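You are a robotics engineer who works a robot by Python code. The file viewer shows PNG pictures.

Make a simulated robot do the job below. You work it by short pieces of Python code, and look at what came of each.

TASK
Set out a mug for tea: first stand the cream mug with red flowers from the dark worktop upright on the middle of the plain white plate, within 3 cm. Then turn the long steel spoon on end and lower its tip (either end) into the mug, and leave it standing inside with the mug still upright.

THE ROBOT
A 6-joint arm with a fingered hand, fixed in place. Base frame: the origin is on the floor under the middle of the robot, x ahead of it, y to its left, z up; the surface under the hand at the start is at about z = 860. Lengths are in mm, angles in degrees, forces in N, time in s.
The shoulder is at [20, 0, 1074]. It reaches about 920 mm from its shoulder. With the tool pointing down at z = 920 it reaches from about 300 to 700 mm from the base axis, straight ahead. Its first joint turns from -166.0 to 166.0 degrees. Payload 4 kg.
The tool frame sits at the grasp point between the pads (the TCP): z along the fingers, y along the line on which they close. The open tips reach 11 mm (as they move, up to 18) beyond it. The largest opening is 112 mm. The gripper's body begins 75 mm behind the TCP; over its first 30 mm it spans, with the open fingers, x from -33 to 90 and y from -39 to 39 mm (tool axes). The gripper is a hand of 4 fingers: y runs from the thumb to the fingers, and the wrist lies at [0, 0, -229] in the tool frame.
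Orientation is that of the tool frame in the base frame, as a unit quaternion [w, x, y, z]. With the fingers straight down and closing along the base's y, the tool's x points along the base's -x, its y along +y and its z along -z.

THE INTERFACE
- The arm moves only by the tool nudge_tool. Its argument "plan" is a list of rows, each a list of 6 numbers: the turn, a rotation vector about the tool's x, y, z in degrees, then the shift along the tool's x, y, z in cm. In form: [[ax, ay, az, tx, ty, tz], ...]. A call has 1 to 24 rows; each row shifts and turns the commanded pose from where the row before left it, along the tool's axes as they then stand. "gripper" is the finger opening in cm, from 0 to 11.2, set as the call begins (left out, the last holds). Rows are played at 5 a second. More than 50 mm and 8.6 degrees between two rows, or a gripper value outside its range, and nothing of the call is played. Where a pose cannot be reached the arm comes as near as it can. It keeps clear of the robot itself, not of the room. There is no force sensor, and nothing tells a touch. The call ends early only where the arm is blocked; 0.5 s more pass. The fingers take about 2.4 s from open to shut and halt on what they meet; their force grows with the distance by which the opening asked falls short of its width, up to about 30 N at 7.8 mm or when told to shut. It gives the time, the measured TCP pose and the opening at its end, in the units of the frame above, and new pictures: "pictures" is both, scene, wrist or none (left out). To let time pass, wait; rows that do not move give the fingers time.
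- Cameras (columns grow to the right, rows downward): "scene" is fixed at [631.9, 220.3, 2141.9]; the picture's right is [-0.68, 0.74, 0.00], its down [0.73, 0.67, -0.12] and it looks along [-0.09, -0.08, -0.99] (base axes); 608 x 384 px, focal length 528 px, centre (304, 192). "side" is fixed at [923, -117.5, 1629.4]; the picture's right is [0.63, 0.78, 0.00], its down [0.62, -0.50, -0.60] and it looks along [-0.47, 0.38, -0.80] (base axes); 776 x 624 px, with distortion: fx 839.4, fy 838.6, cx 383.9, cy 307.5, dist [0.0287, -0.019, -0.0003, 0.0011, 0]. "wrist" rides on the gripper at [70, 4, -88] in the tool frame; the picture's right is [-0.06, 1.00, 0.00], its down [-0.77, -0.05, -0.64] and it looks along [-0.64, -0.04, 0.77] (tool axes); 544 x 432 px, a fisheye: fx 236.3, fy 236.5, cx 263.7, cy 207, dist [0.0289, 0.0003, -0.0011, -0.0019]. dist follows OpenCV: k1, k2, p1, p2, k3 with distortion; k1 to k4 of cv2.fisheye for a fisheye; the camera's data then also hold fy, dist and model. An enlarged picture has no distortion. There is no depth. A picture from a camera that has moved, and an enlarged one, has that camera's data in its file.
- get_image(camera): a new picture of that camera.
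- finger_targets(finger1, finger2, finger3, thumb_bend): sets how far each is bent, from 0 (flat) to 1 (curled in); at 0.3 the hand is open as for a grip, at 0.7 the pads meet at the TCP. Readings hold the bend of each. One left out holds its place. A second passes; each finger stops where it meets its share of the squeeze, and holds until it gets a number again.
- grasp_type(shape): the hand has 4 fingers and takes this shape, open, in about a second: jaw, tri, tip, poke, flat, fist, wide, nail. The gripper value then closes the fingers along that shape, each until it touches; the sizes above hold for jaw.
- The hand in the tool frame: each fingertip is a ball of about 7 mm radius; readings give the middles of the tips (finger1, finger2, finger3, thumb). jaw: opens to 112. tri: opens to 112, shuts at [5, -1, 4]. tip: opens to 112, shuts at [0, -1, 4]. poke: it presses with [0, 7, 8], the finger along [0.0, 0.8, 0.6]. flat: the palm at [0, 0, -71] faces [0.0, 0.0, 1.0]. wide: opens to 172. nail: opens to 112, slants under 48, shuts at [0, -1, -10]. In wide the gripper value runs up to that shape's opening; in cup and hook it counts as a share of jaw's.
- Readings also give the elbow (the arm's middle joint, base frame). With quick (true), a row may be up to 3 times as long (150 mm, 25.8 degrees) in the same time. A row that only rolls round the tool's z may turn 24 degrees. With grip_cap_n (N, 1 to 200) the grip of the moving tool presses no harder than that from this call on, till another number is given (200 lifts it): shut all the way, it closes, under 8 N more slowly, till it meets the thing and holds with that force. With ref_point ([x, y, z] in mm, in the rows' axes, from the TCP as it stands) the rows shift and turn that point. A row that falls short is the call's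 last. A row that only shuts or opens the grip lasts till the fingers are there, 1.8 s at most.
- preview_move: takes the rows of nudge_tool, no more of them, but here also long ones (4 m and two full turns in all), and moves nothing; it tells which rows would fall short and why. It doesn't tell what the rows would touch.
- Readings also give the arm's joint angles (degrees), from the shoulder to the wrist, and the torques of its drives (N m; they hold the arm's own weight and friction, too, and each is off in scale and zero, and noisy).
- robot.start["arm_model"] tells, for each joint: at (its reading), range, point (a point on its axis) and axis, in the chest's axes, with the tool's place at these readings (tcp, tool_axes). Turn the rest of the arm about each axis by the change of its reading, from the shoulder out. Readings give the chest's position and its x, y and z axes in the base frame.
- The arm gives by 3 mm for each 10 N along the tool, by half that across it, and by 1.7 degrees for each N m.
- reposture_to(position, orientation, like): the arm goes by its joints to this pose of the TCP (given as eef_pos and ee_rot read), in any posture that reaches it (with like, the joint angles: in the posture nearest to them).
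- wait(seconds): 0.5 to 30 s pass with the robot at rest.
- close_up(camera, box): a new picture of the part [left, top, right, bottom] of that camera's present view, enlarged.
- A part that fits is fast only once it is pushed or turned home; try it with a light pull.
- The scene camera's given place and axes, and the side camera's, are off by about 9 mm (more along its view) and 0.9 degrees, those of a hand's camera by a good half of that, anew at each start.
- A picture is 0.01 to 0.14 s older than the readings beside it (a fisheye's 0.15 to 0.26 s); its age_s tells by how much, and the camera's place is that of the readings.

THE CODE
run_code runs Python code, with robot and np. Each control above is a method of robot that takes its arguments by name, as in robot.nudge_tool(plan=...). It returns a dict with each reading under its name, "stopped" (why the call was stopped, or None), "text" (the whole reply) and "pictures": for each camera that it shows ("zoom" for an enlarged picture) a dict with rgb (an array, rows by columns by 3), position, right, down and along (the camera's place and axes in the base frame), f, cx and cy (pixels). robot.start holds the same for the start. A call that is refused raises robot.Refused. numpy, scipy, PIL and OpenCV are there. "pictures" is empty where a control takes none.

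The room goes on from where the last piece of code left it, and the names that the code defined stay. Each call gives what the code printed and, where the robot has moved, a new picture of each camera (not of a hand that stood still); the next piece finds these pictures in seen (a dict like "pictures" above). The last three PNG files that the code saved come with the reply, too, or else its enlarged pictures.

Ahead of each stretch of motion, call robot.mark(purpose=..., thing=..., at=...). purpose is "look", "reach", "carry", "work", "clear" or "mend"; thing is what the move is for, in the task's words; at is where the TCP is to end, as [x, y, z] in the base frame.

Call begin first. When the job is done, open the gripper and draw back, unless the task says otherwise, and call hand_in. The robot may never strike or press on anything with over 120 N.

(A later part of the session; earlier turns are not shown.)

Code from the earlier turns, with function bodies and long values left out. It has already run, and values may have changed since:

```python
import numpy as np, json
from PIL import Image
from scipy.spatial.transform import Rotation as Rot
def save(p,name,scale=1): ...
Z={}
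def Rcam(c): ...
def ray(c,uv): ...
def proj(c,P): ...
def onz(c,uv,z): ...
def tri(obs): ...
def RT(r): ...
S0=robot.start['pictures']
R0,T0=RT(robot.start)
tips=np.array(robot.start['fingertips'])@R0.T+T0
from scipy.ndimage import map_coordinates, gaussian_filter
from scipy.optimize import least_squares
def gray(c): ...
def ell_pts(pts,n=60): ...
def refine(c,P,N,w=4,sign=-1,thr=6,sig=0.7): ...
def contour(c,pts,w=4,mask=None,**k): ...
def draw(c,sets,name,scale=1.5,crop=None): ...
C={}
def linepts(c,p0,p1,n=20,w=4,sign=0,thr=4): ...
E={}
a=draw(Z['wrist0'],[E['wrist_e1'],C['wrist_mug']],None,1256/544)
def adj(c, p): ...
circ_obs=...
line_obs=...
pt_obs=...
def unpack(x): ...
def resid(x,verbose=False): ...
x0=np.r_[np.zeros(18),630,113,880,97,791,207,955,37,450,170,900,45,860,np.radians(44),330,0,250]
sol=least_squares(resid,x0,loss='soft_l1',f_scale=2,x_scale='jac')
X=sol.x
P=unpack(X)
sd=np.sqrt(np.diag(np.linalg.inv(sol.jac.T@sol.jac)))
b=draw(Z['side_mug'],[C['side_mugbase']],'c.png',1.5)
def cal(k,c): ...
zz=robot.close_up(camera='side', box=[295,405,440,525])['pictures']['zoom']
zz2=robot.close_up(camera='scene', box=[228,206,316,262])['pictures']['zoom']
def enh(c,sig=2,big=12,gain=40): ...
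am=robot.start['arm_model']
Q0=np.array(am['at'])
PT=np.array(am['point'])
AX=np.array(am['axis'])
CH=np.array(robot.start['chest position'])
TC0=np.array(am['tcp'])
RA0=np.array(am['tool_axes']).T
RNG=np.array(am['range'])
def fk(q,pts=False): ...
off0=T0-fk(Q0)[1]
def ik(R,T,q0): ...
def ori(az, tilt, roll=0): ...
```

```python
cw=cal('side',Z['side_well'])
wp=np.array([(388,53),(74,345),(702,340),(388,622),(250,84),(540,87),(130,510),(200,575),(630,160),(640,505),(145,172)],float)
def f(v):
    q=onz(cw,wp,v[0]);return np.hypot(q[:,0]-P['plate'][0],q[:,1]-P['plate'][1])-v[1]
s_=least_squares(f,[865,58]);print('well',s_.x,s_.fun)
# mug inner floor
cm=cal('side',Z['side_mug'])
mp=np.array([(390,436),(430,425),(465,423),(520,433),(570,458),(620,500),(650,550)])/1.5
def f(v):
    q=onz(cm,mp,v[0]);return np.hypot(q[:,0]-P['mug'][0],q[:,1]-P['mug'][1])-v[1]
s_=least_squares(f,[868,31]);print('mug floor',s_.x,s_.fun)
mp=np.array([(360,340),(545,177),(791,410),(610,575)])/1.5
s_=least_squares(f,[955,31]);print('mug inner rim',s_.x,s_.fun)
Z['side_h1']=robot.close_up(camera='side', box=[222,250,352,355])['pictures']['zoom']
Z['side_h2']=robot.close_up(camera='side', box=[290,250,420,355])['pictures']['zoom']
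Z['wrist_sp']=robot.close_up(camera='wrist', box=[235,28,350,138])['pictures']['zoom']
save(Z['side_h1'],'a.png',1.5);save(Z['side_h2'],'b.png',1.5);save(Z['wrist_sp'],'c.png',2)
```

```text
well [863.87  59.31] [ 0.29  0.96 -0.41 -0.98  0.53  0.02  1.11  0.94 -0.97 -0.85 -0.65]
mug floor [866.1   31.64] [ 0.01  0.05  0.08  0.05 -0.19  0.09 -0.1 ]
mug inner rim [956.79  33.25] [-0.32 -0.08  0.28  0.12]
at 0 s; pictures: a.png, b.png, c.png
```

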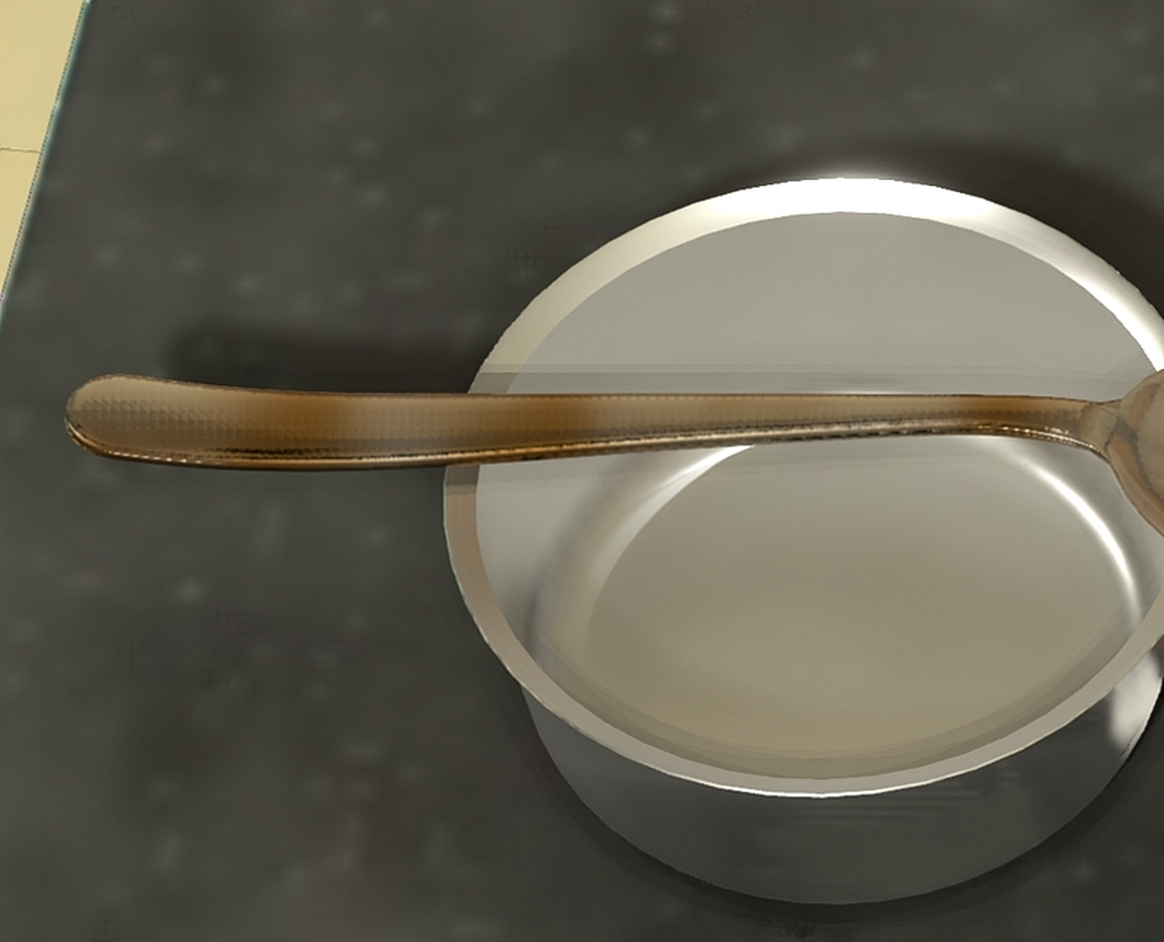

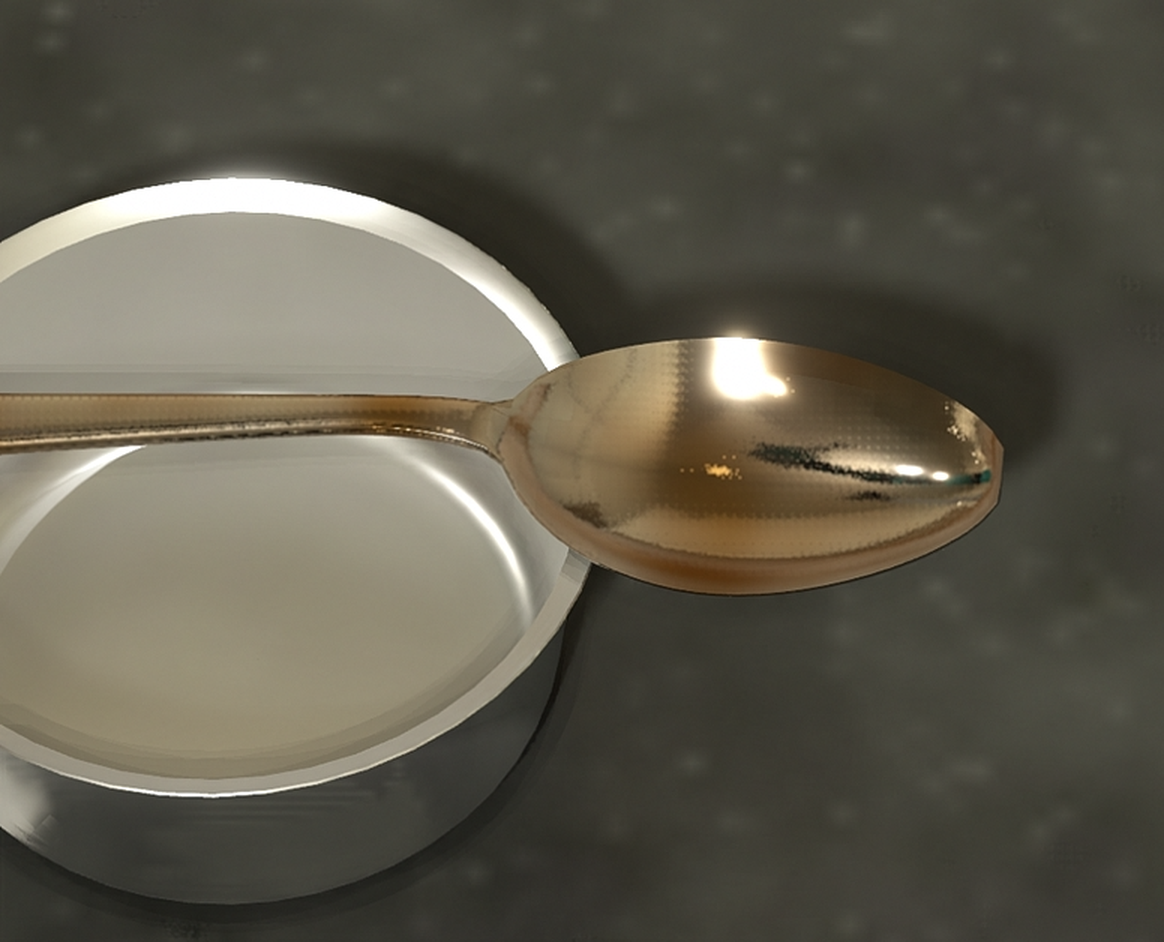

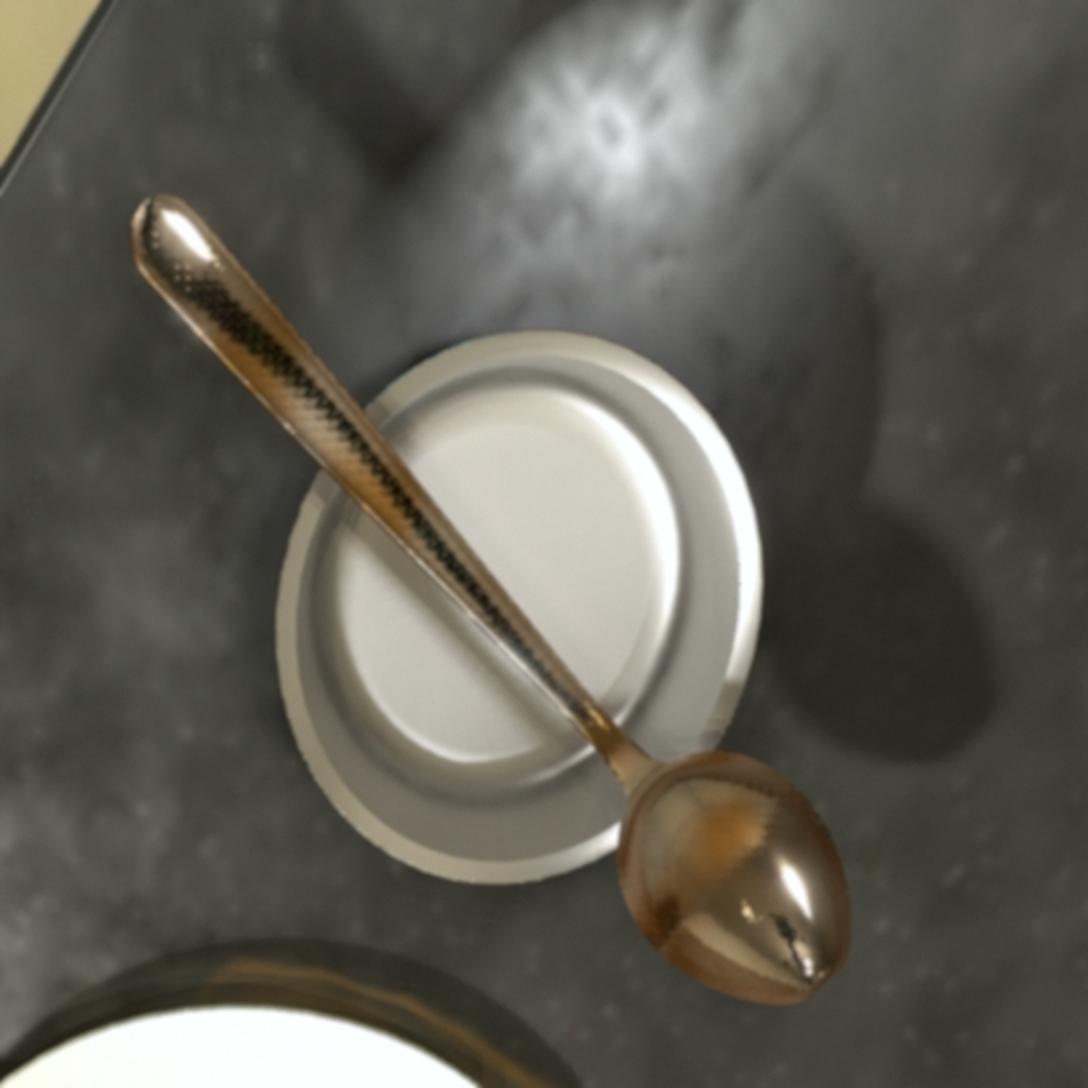

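```python
def onplane(c,uv,n,p0):
    d=ray(c,uv);t=((np.array(p0)-c['position'])@n)/(d@n);return c['position']+d*t[:,None]
ch=cal('side',Z['side_hand'])
def totool(Pw,R=R0,T=T0): return (np.atleast_2d(Pw)-T)@R
print('f3 joints',totool(onplane(ch,[(570,280),(608,348)],np.array([1.,0,0]),T0+[28,0,0])))
print('thumb joints',totool(onplane(ch,[(199,413),(171,513)],np.array([1.,0,0]),T0+[10,0,0])))
print('thumb base',totool(onplane(ch,[(222,258)],np.array([1.,0,0]),T0+[0,0,0])))
print('f3 base',totool(onplane(ch,[(490,205)],np.array([1.,0,0]),T0+[19,0,0])))
chs=cal('scene',Z['scene_hand'])
print('box top',totool(tri([(ch,(412,120)),(chs,np.array((272,197))/1.5)])[0]))
print('box low corner',totool(tri([(ch,(428,268)),(chs,np.array((258,286))/1.5)])[0]))
c1=cal('side',Z['side_h1']);c2=cal('side',Z['side_h2']);cws=cal('wrist',Z['wrist_sp']);csp=cal('scene',Z['scene_spoon'])
print('end',tri([(c1,np.array((65,415))/1.5),(cws,np.array((143,203))/2)]))
print('tip',tri([(c2,np.array((1002,475))/1.5),(cws,np.array((820,988))/2),(csp,(317,347))]))
print('neck',tri([(c2,np.array((497,430))/1.5),(cws,np.array((642,778))/2),(csp,(311,224))]))
```

```text
f3 joints [[-27.92  48.13 -41.69]
 [-27.97  58.1  -15.19]]
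thumb joints [[ -9.92 -46.9  -40.02]
 [ -9.97 -59.67 -15.82]]
thumb base [[  0.14 -28.52 -69.43]]
f3 base [[-18.87  33.11 -65.72]]
box top [[ -42.03    0.07 -117.29]]
box low corner [[-48.11   1.88 -80.65]]
end (array([376.98, 110.34, 898.06]), [0.5, 0.5])
tip (array([512.62, 242.84, 913.41]), [0.2, 1.0, 0.8])
neck (array([469.08, 200.78, 913.2 ]), [0.3, 0.3, 0.5])
at 0 s; pictures: none, as the robot has not moved
```

```python
from scipy.spatial.transform import Slerp
def rows_from(poses,R,T):
    rows=[]
    for R1,T1 in poses:
        rv=np.degrees(Rot.from_matrix(R.T@R1).as_rotvec());sh=R.T@(np.array(T1)-T)/10
        rows.append([round(float(v),4) for v in np.r_[rv,sh]]);R,T=R1,np.array(T1)
    return rows
def bez(Ps,t):
    Ps=[np.array(p,float) for p in Ps]
    while len(Ps)>1: Ps=[(1-t)*a+t*b for a,b in zip(Ps[:-1],Ps[1:])]
    return Ps[0]
def sm(t): t=np.clip(t,0,1);return t*t*(3-2*t)
def slerp(Ra,Rb,t): return Ra@Rot.from_rotvec(Rot.from_matrix(Ra.T@Rb).as_rotvec()*t).as_matrix()
def arcl(Ps):
    ts=np.linspace(0,1,400);pts=np.array([bez(Ps,t) for t in ts]);L=np.r_[0,np.cumsum(np.linalg.norm(np.diff(pts,axis=0),axis=1))]
    return (lambda s: bez(Ps,np.interp(s*L[-1],L,ts))),L[-1]
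def stat(rows):
    a=np.array(rows);print('n',len(a),'mm',np.linalg.norm(a[:,3:],axis=1).round(1)*10,'deg',np.linalg.norm(a[:,:3],axis=1).round(1))
def show(r):
    for k in ('stopped','time','eef_pos','ee_rot','grip_width','bend','fingertips','joint angles','joint torques'): print(k,r.get(k))
Rg=ori(14,42);Tg=np.array([779.4,204.3,921.0])+Rg[:,1]*0.8
cur,L=arcl([T0,T0+[90,22,-35],Tg-Rg[:,2]*150,Tg])
n=18
poses=[(slerp(R0,Rg,sm(i/n/0.62)),cur(sm(i/n))) for i in range(1,n+1)]
rows=rows_from(poses,R0,T0);stat(rows)
pv=robot.preview_move(plan=rows);print(pv['text']);print(Tg)
```

```text
n 18 mm [ 4. 11. 17. 22. 26. 30. 32. 34. 35. 35. 34. 32. 30. 26. 22. 17. 11.  4.] deg [1.  2.8 4.1 5.1 5.7 5.9 5.8 5.2 4.3 3.  1.3 0.  0.  0.  0.  0.  0.  0. ]
every row is in reach
fingertips at the last pose, as now bent (base frame): [[755.0, 263.0, 904.0], [768.0, 266.0, 917.0], [782.0, 270.0, 930.0], [798.0, 144.0, 918.0]]
[779.21 205.08 921.  ]
at 0 s; pictures: scene, wrist, side
```

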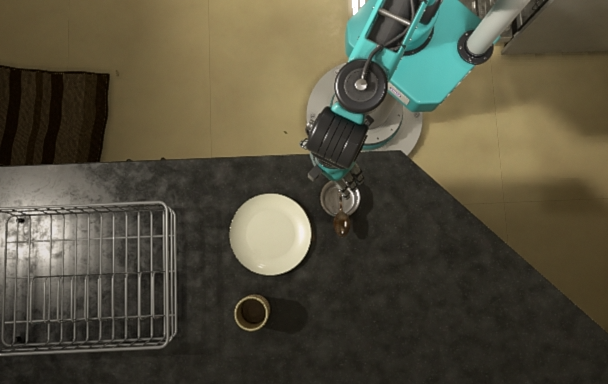

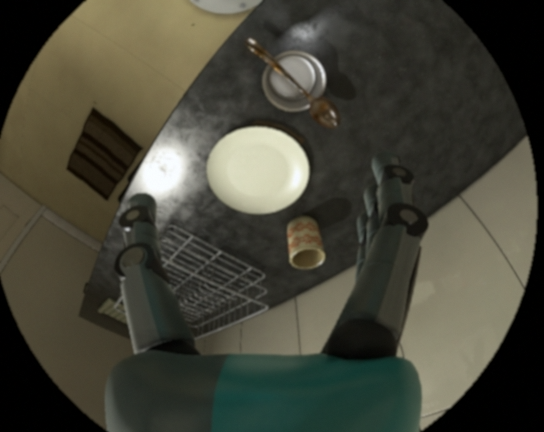

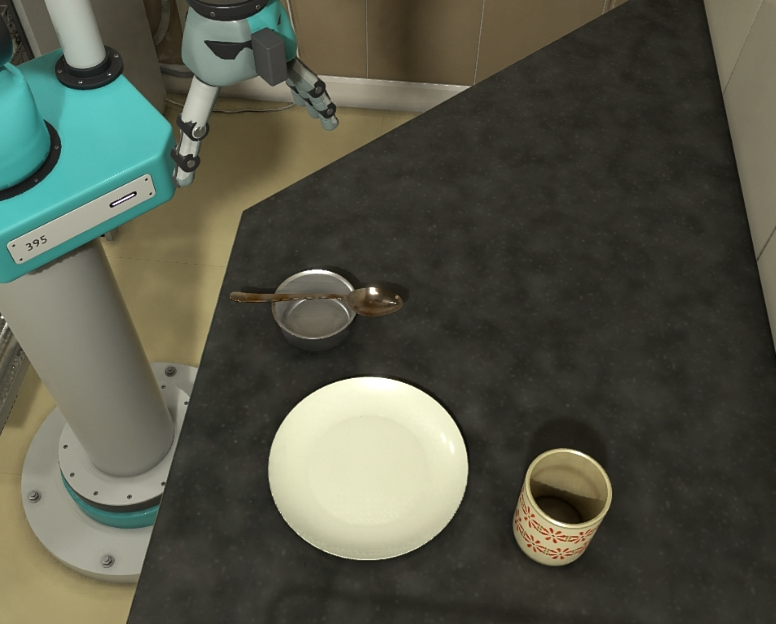

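```python
robot.mark(purpose='reach',thing='cream mug with red flowers',at=[round(float(v),1) for v in Tg])
r=robot.nudge_tool(plan=rows,gripper=11.2);show(r)
Rc,Tc=Rg,Tg
R1,T1=RT(r);print(T1-Tg,np.degrees(Rot.from_matrix(Rg.T@R1).as_rotvec()))
r_mug=r
```

```text
stopped None
time 4.0
eef_pos [780.4, 206.3, 919.0]
ee_rot [0.355, -0.112, 0.927, 0.043]
grip_width 112.0
bend [0.3, 0.3, 0.3, 0.3]
fingertips [[18.7, 62.5, 5.0], [-0.1, 62.6, 4.6], [-18.8, 62.2, 4.8], [0.1, -64.3, 3.5]]
joint angles [-15.7, 62.2, 0.0, 60.7, 1.3, 15.2, -89.0]
joint torques [1.11, -22.74, -1.34, -5.81, -0.13, -0.79, -0.11]
[ 1.19  1.22 -2.  ] [0.14 0.09 0.17]
at 4 s; pictures: scene, wrist, side
```

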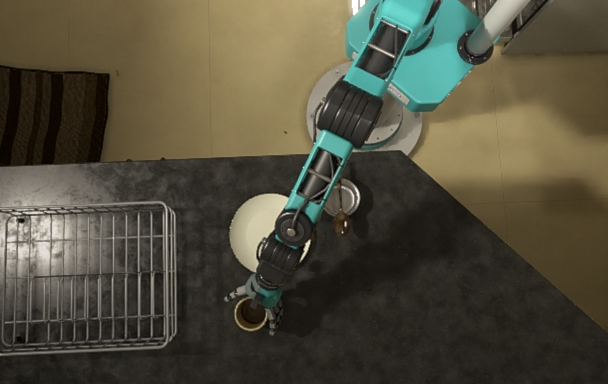

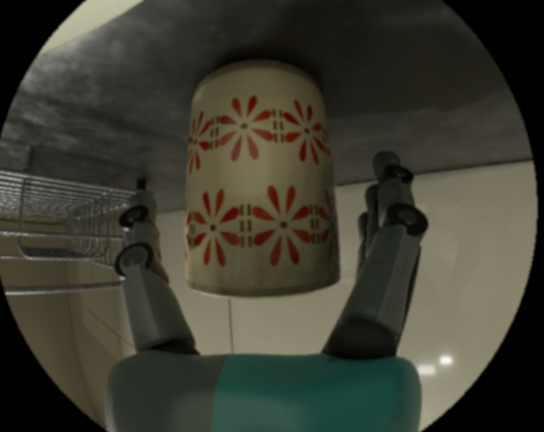

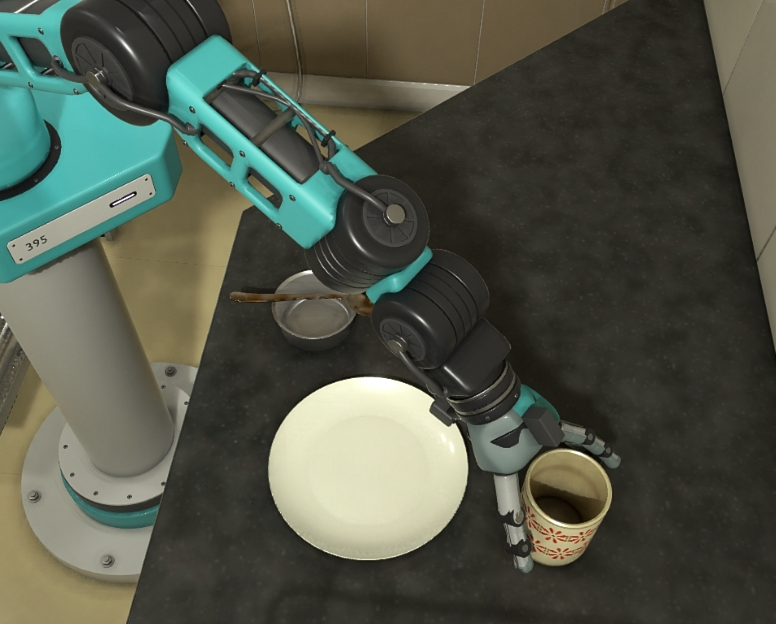

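```python
Z['side_g']=robot.close_up(camera='side', box=[470,430,650,590])['pictures']['zoom']
Z['scene_g']=robot.close_up(camera='scene', box=[205,278,306,342])['pictures']['zoom']
Z['scene_sp2']=robot.close_up(camera='scene', box=[280,152,420,242])['pictures']['zoom']
W1=seen['wrist']
tips1=np.array(r['fingertips'])@R1.T+T1
def circ(c,z=None,rad=None,n=72):
    t=np.linspace(0,2*np.pi,n,endpoint=False);rad=c[3] if rad is None else rad
    return np.c_[c[0]+rad*np.cos(t),c[1]+rad*np.sin(t),np.full(n,c[2] if z is None else z)]
cg=cal('side',Z['side_g']);print(proj(cg,tips1))
draw(Z['side_g'],[proj(cg,tips1),proj(cg,circ(P['mug']))],'a.png',1.5)
cg=cal('scene',Z['scene_g']);print(proj(cg,tips1))
draw(Z['scene_g'],[proj(cg,tips1),proj(cg,circ(P['mug']))],'b.png',2)
cg=cal('wrist',W1)
draw(W1,[proj(cg,tips1),proj(cg,circ(P['mug'])),proj(cg,circ(P['mugbase']))],'c.png',2)
```

```text
[[479.36 100.23]
 [540.83 106.67]
 [604.49 116.67]
 [261.9  522.43]]
[[447.35 260.55]
 [428.9  296.73]
 [408.5  333.75]
 [140.04 133.51]]
at 4 s; pictures: a.png, b.png, c.png
```

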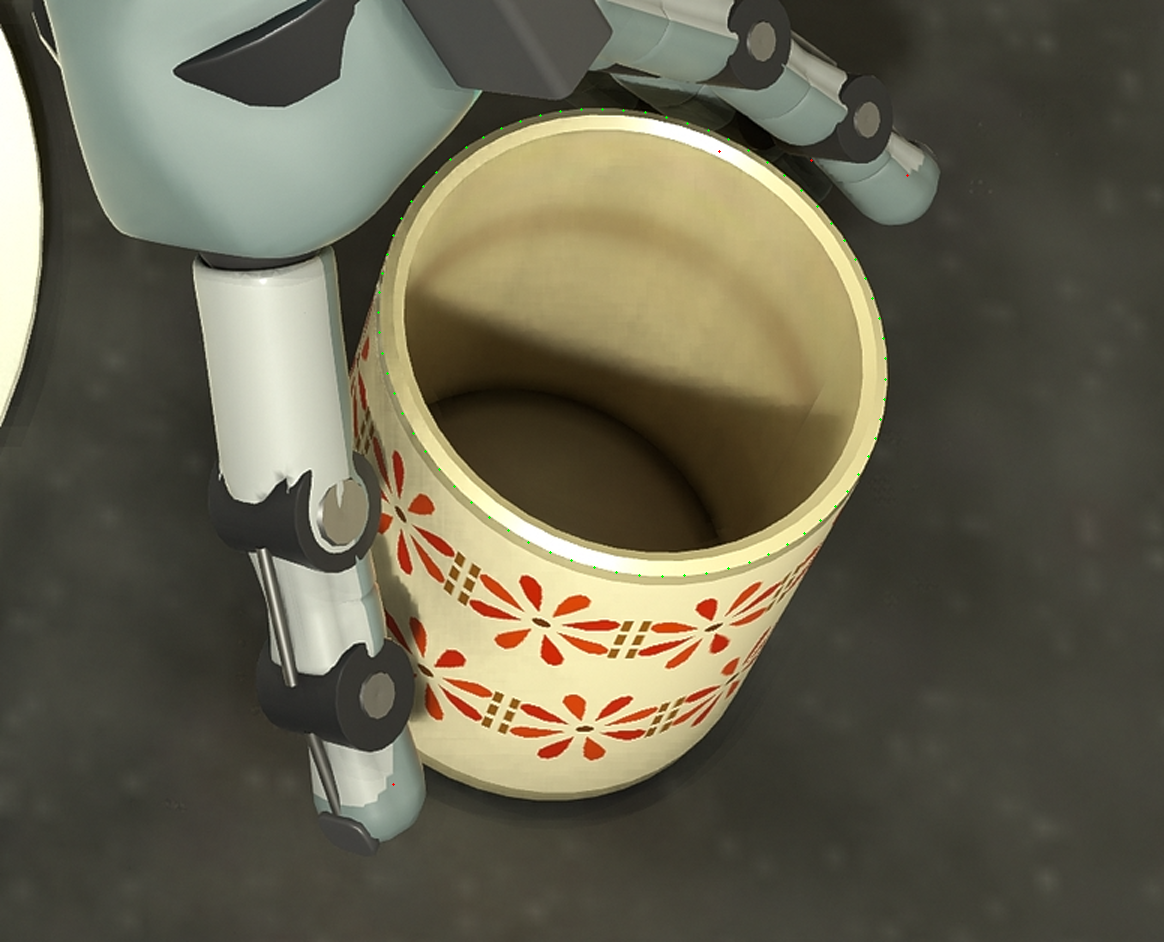

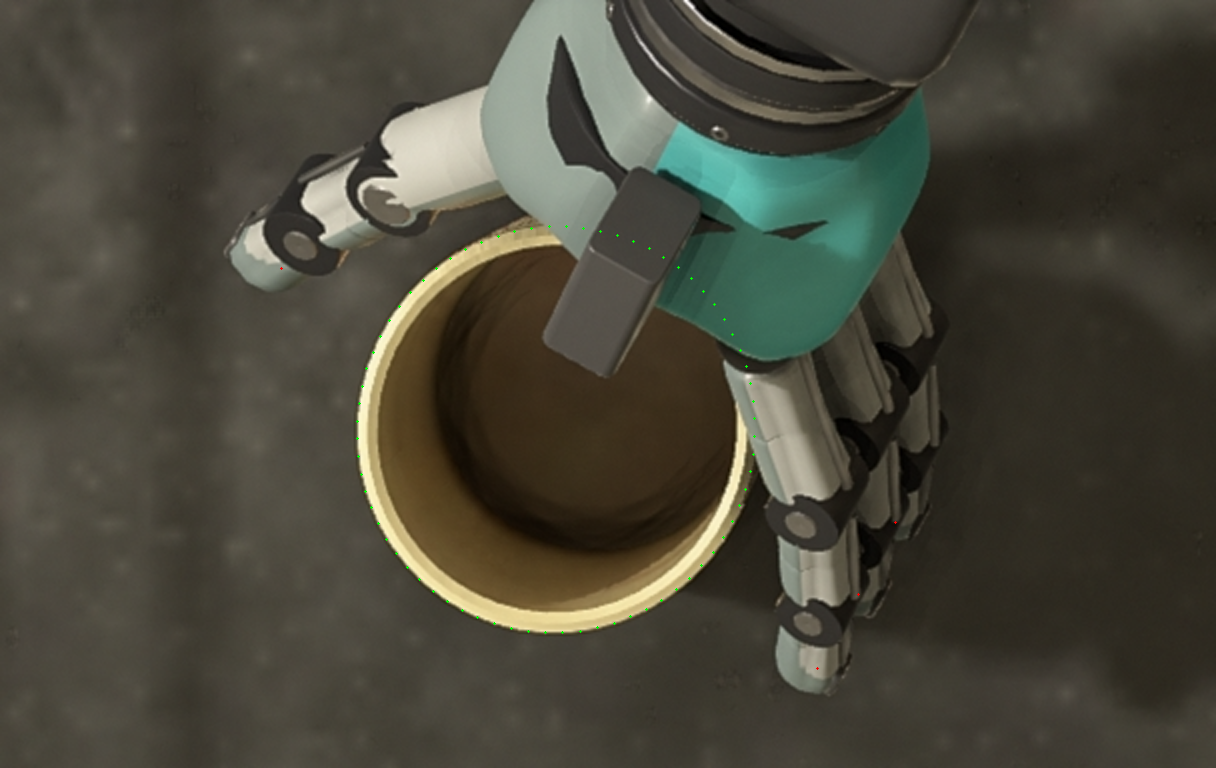

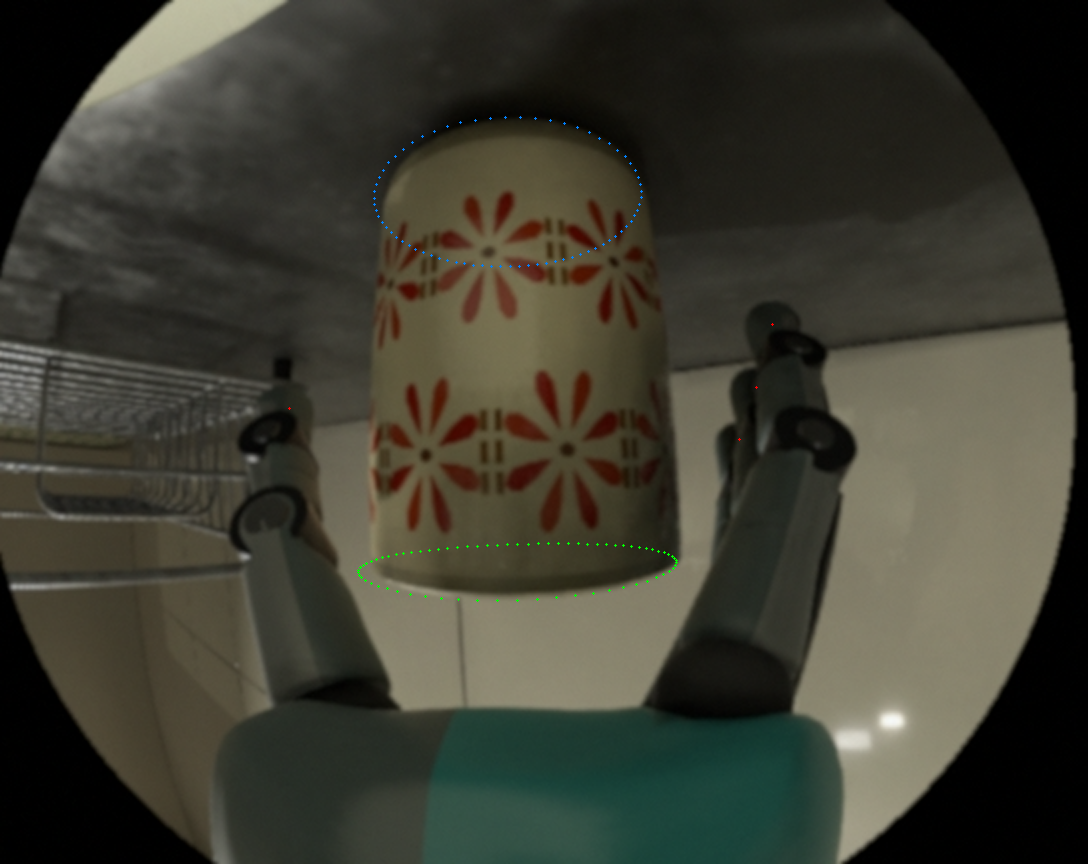

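```python
r=robot.nudge_tool(plan=[[0,0,0,0,0,0]],gripper=0,grip_cap_n=25);show(r)
r_grip=r
Z['side_g2']=robot.close_up(camera='side', box=[470,430,650,590])['pictures']['zoom']
cg=cal('side',Z['side_g2'])
draw(Z['side_g2'],[proj(cg,circ(P['mug'])),proj(cg,circ(P['mugbase']))],'a.png',1.3)
```

```text
stopped None
time 6.5
eef_pos [780.5, 206.2, 919.1]
ee_rot [0.355, -0.112, 0.927, 0.044]
grip_width 63.7
bend [0.48, 0.47, 0.49, 0.47]
fingertips [[19.5, 36.5, 3.9], [-0.4, 39.3, 4.0], [-18.9, 36.0, 5.3], [0.1, -42.9, 2.7]]
joint angles [-15.6, 62.2, 0.0, 60.7, 1.3, 15.1, -89.0]
joint torques [1.26, -23.3, -1.34, -5.44, -0.17, -0.72, -0.1]
at 6 s; pictures: scene, wrist, side, a.png
```

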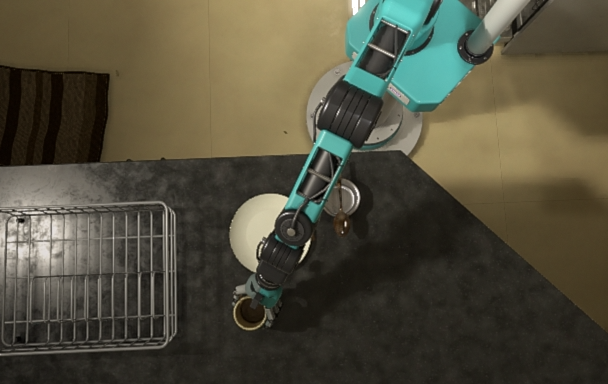

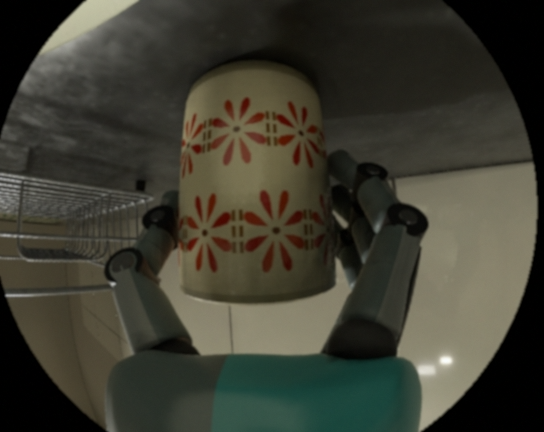

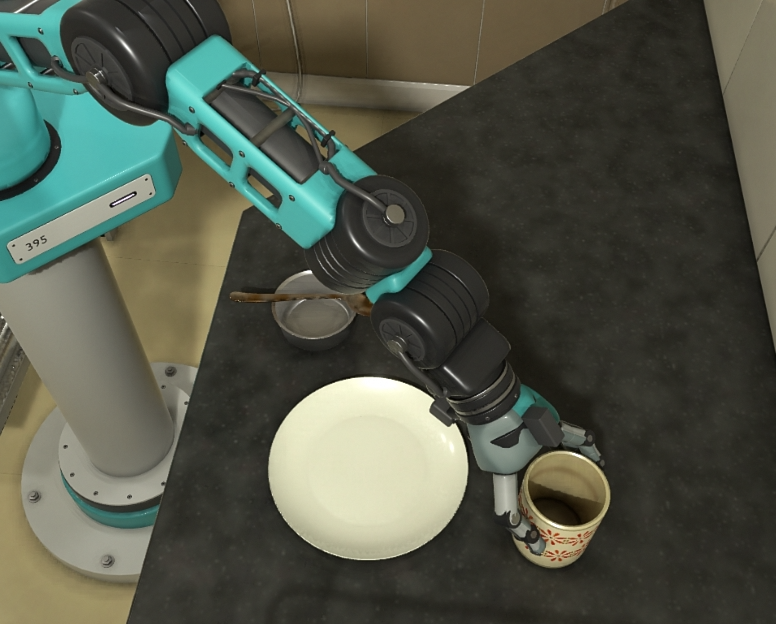

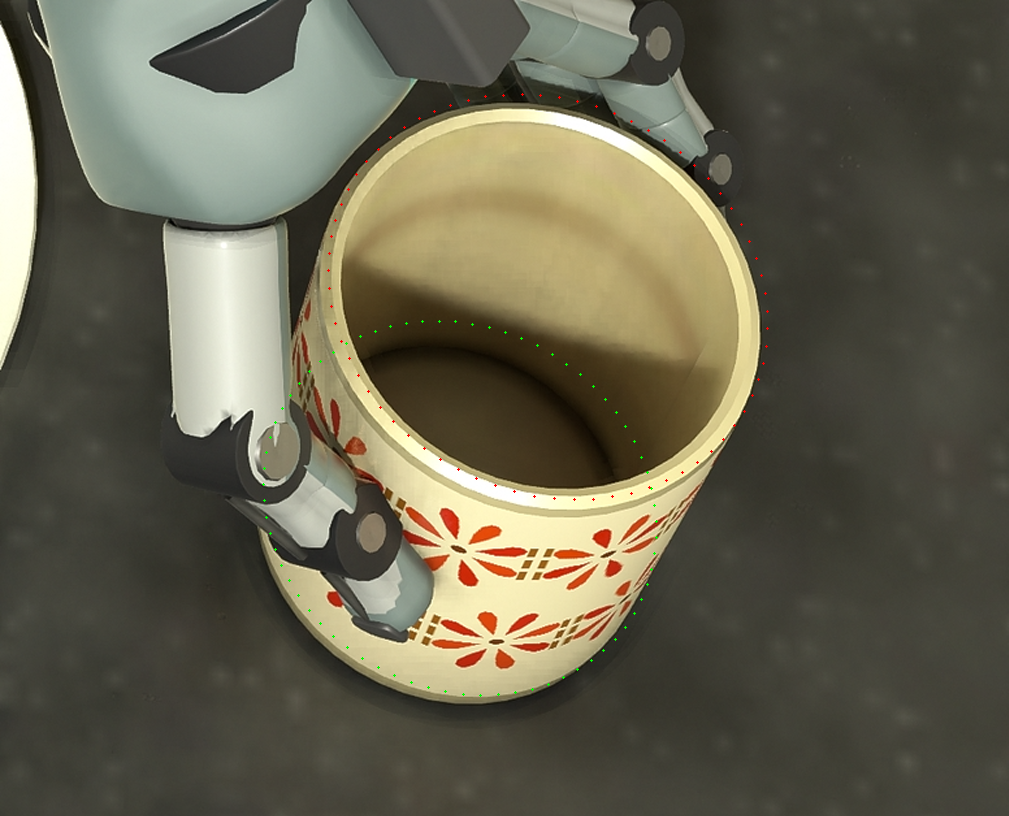

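```python
Rp=ori(11,42)
offm=Rot.from_euler('z',-3,degrees=True).as_matrix()@np.array([-0.3,4.3,0])
Tp=np.array([620.6,109.3,921+3.0])+offm
Th=Tp+[0,0,8]
cur,L=arcl([Tc,Tc+[0,0,62],Th+[0,0,52],Th]);n=14
poses=[(slerp(Rc,Rp,sm(i/n)),cur(sm(i/n))) for i in range(1,n+1)]
rows=rows_from(poses,Rc,Tc);stat(rows)
robot.mark(purpose='carry',thing='cream mug with red flowers',at=[round(float(v),1) for v in Tp])
r=robot.nudge_tool(plan=rows);show(r)
Rc,Tc=Rp,Th
R1,T1=RT(r);print(T1-Tc,np.degrees(Rot.from_matrix(Rc.T@R1).as_rotvec()))
Z['side_p']=robot.close_up(camera='side', box=[260,360,490,565])['pictures']['zoom']
Z['scene_p']=robot.close_up(camera='scene', box=[200,188,345,280])['pictures']['zoom']
Rm,Tm=RT(r_grip)
def carried(Pw,R1,T1): return ((Pw-Tm)@Rm)@R1.T+T1
mg=np.array([780.1,201.4,P['mug'][2],P['mug'][3]]);mb=np.array([780.1,201.4,P['mugbase'][2],P['mugbase'][3]])
cg=cal('side',Z['side_p']);draw(Z['side_p'],[proj(cg,carried(circ(mg),R1,T1)),proj(cg,carried(circ(mb),R1,T1))],'a.png',1.5)
cg=cal('scene',Z['scene_p']);draw(Z['scene_p'],[proj(cg,carried(circ(mg),R1,T1))],'b.png',1.5)
print(carried(np.array([[780.1,201.4,P['zt']],[780.1,201.4,P['mug'][2]]]),R1,T1))
```

```text
n 14 mm [ 3.  9. 14. 18. 20. 22. 23. 23. 22. 20. 18. 14.  9.  3.] deg [0.  0.1 0.2 0.2 0.3 0.3 0.3 0.3 0.3 0.3 0.2 0.2 0.1 0. ]
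stopped None
time 9.8
eef_pos [622.0, 112.6, 931.9]
ee_rot [0.359, -0.092, 0.928, 0.035]
grip_width 61.9
bend [0.49, 0.47, 0.5, 0.47]
fingertips [[19.5, 36.5, 3.9], [-0.4, 39.3, 4.0], [-19.4, 33.6, 4.3], [0.7, -40.9, 3.2]]
joint angles [-10.5, 40.3, 0.0, 110.7, -0.5, -13.3, -90.7]
joint torques [0.86, -18.26, -1.45, -4.66, -0.15, -0.92, -0.1]
[ 1.47 -1.01 -0.1 ] [-0.15 -0.29 -0.26]
[[621.78 107.72 874.92]
 [621.13 107.89 969.37]]
at 10 s; pictures: scene, wrist, side, a.png, b.png
```

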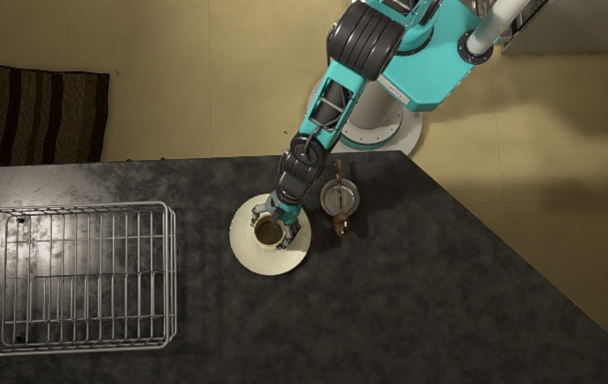

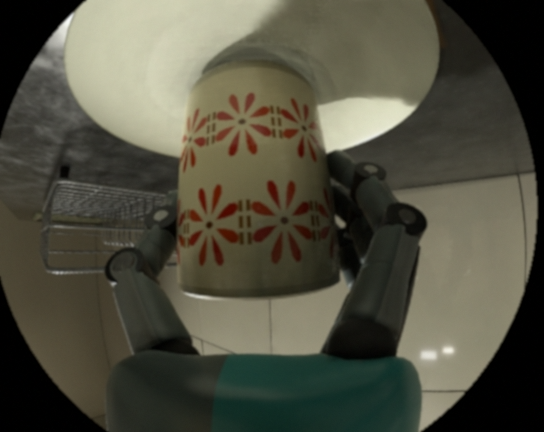

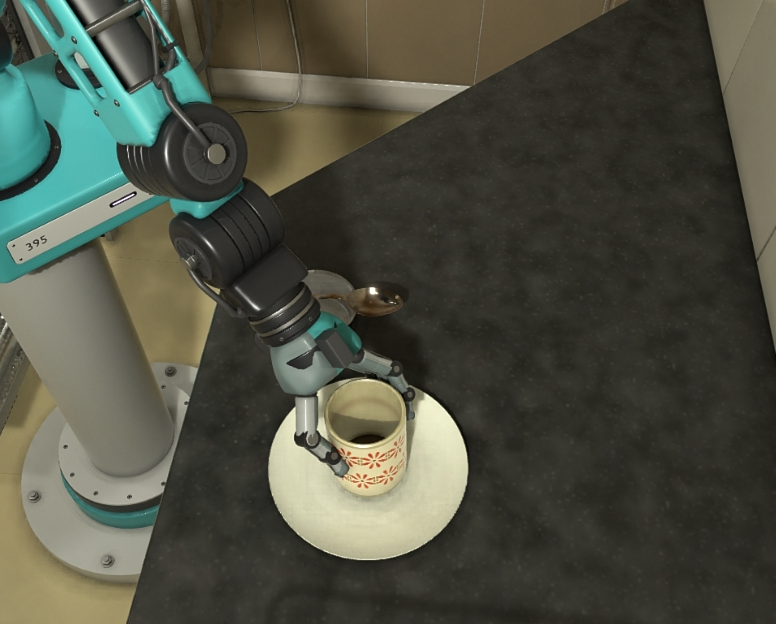

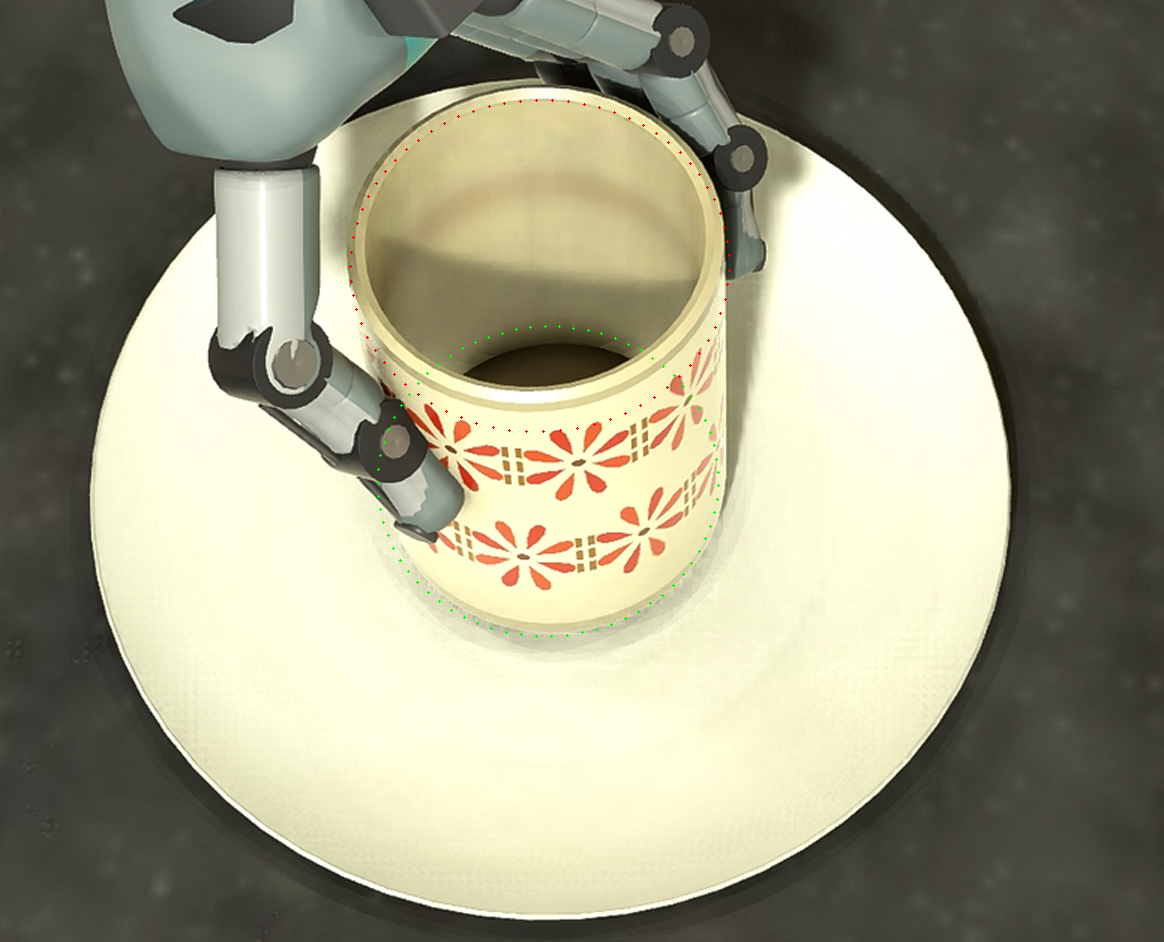

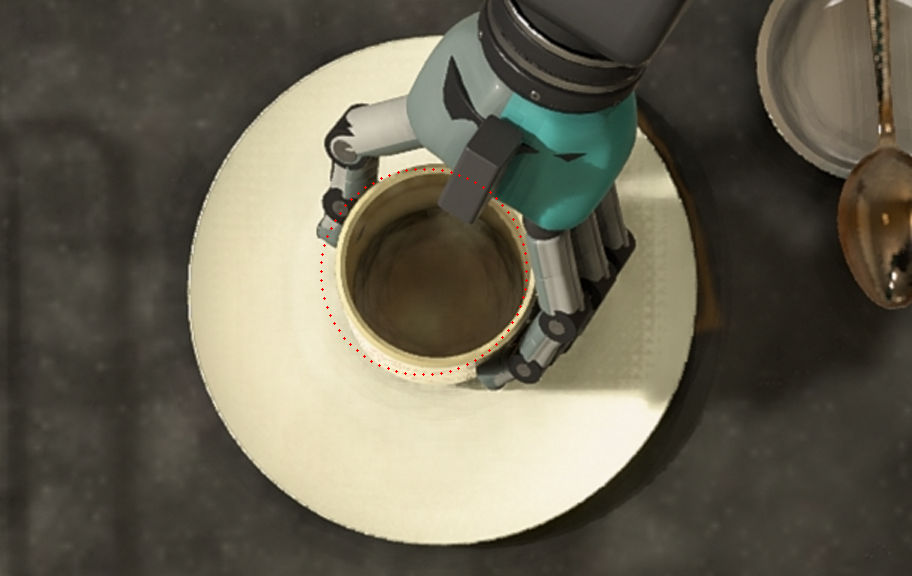

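```python
Z['side_m2']=robot.close_up(camera='side', box=[300,368,440,505])['pictures']['zoom']
Z['scene_m2']=robot.close_up(camera='scene', box=[220,200,321,264])['pictures']['zoom']
save(Z['side_m2'],'a.png',1.5);save(Z['scene_m2'],'b.png',2);W2=seen['wrist'];save(W2,'c.png',2)
Z['scene_sp3']=robot.close_up(camera='scene', box=[270,152,410,242])['pictures']['zoom']
```

```text
at 10 s; pictures: a.png, b.png, c.png
```

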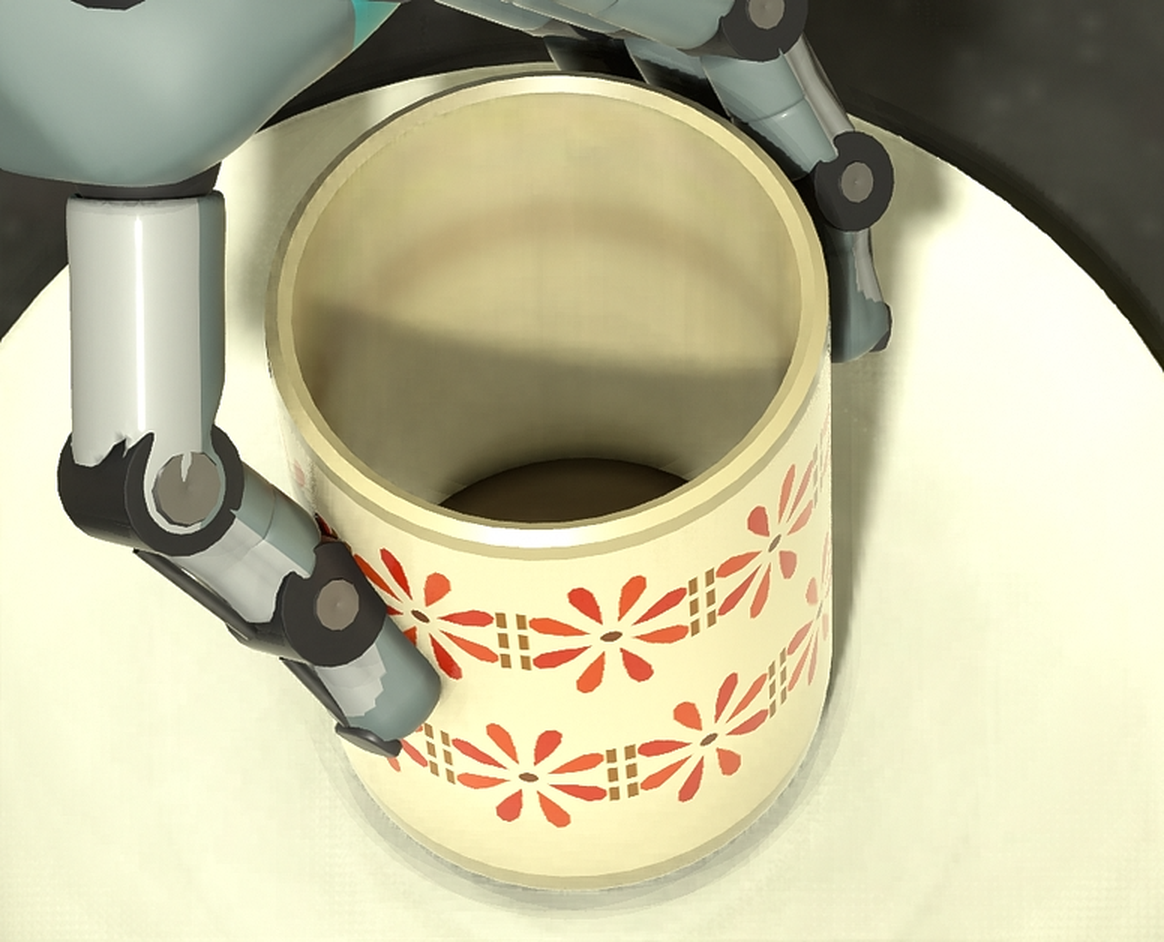

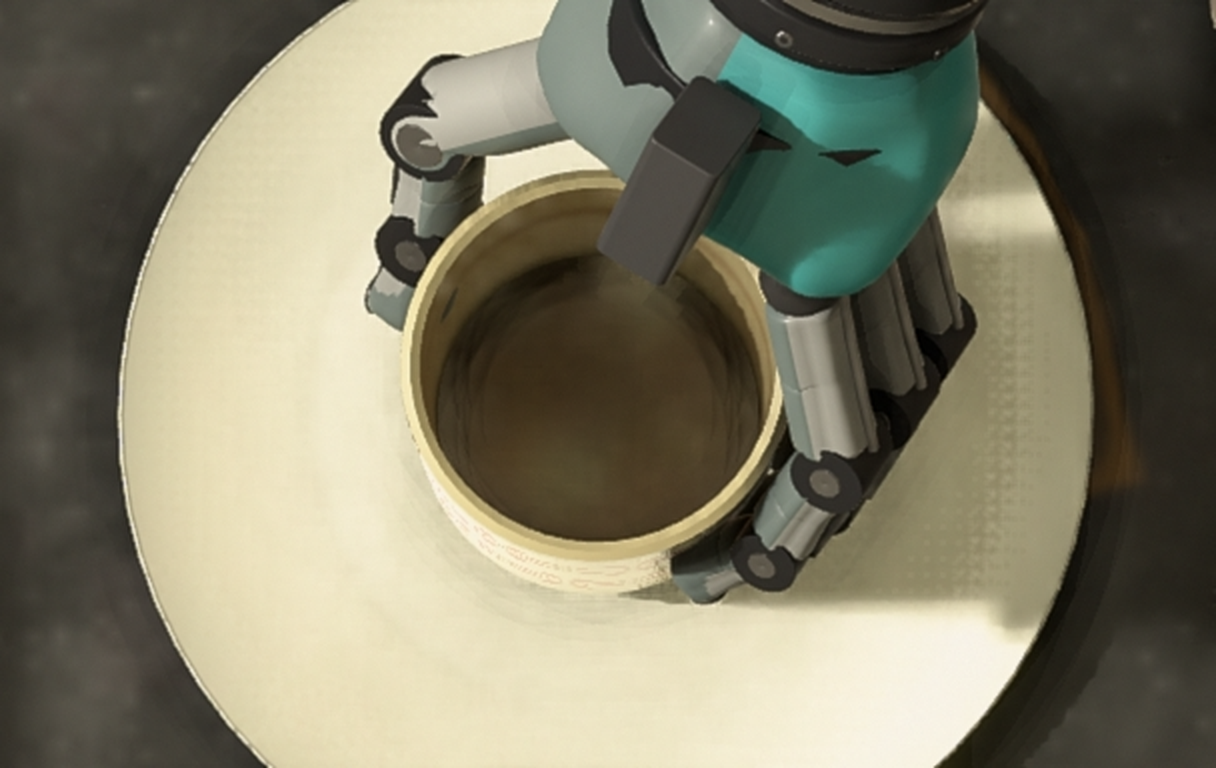

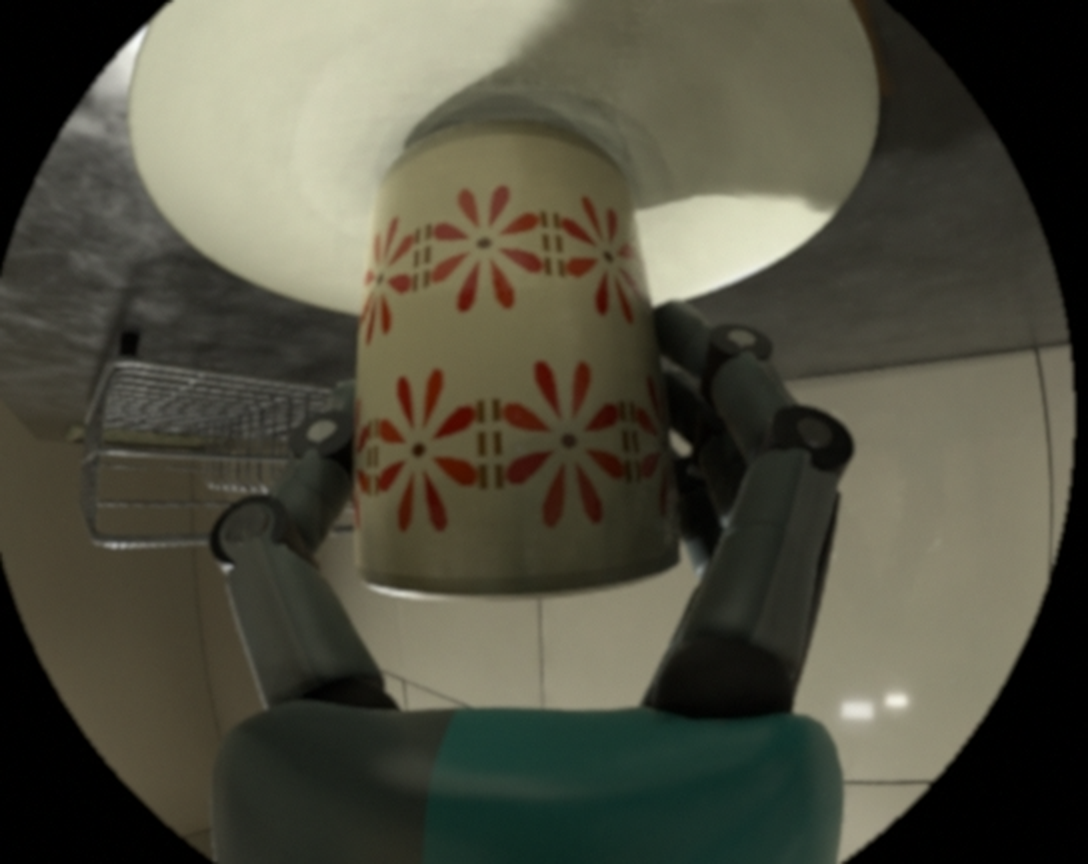

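```python
cs=cal('side',Z['side_m2']);cc=cal('scene',Z['scene_m2'])
H=P['mug'][2]-P['zt']
obs=[(cs,np.array([(291,320),(550,92),(800,297),(545,524),(350,447),(745,440),(430,503),(660,503)])/1.5,H+0.2,33.25),
     (cs,np.array([(265,318),(555,70),(830,300),(350,147),(745,140)])/1.5,H,36.8),
     (cc,np.array([(420,365),(600,540),(470,492),(722,492),(590,189),(480,231)])/2,H+0.2,33.25),
     (cs,np.array([(570,890),(450,856),(385,808),(700,858),(790,780)])/1.5,2,36.3),
     (cs,np.array([(442,503),(500,470),(580,458),(650,466),(688,478)])/1.5,4,31.6)]
def f(v):
    a=np.array([v[3],v[4],1.]);a/=np.linalg.norm(a);e=[]
    for c,uv,h,rad in obs:
        c0=v[:3]+a*h;q=onplane(c,uv,a,c0);e+=list(np.linalg.norm(q-c0,axis=1)-rad)
    return np.array(e)
s_=least_squares(f,[621,108,874,0,0]);print(s_.x[:3],np.degrees(s_.x[3:]),s_.fun)
mugfit=s_.x
```

```text
[622.44 109.93 873.69] [-3.68  0.34] [ 0.1   0.14 -0.03 -0.13 -0.53  0.27 -0.23  0.6  -0.04  0.32  0.32 -0.13
 -0.48 -0.22 -0.74  0.01 -0.02  0.16  0.4   0.47 -0.33 -0.29  0.17 -0.19
 -0.05  0.27 -0.25 -0.17  0.14]
at 10 s; pictures: none, as the robot has not moved
```

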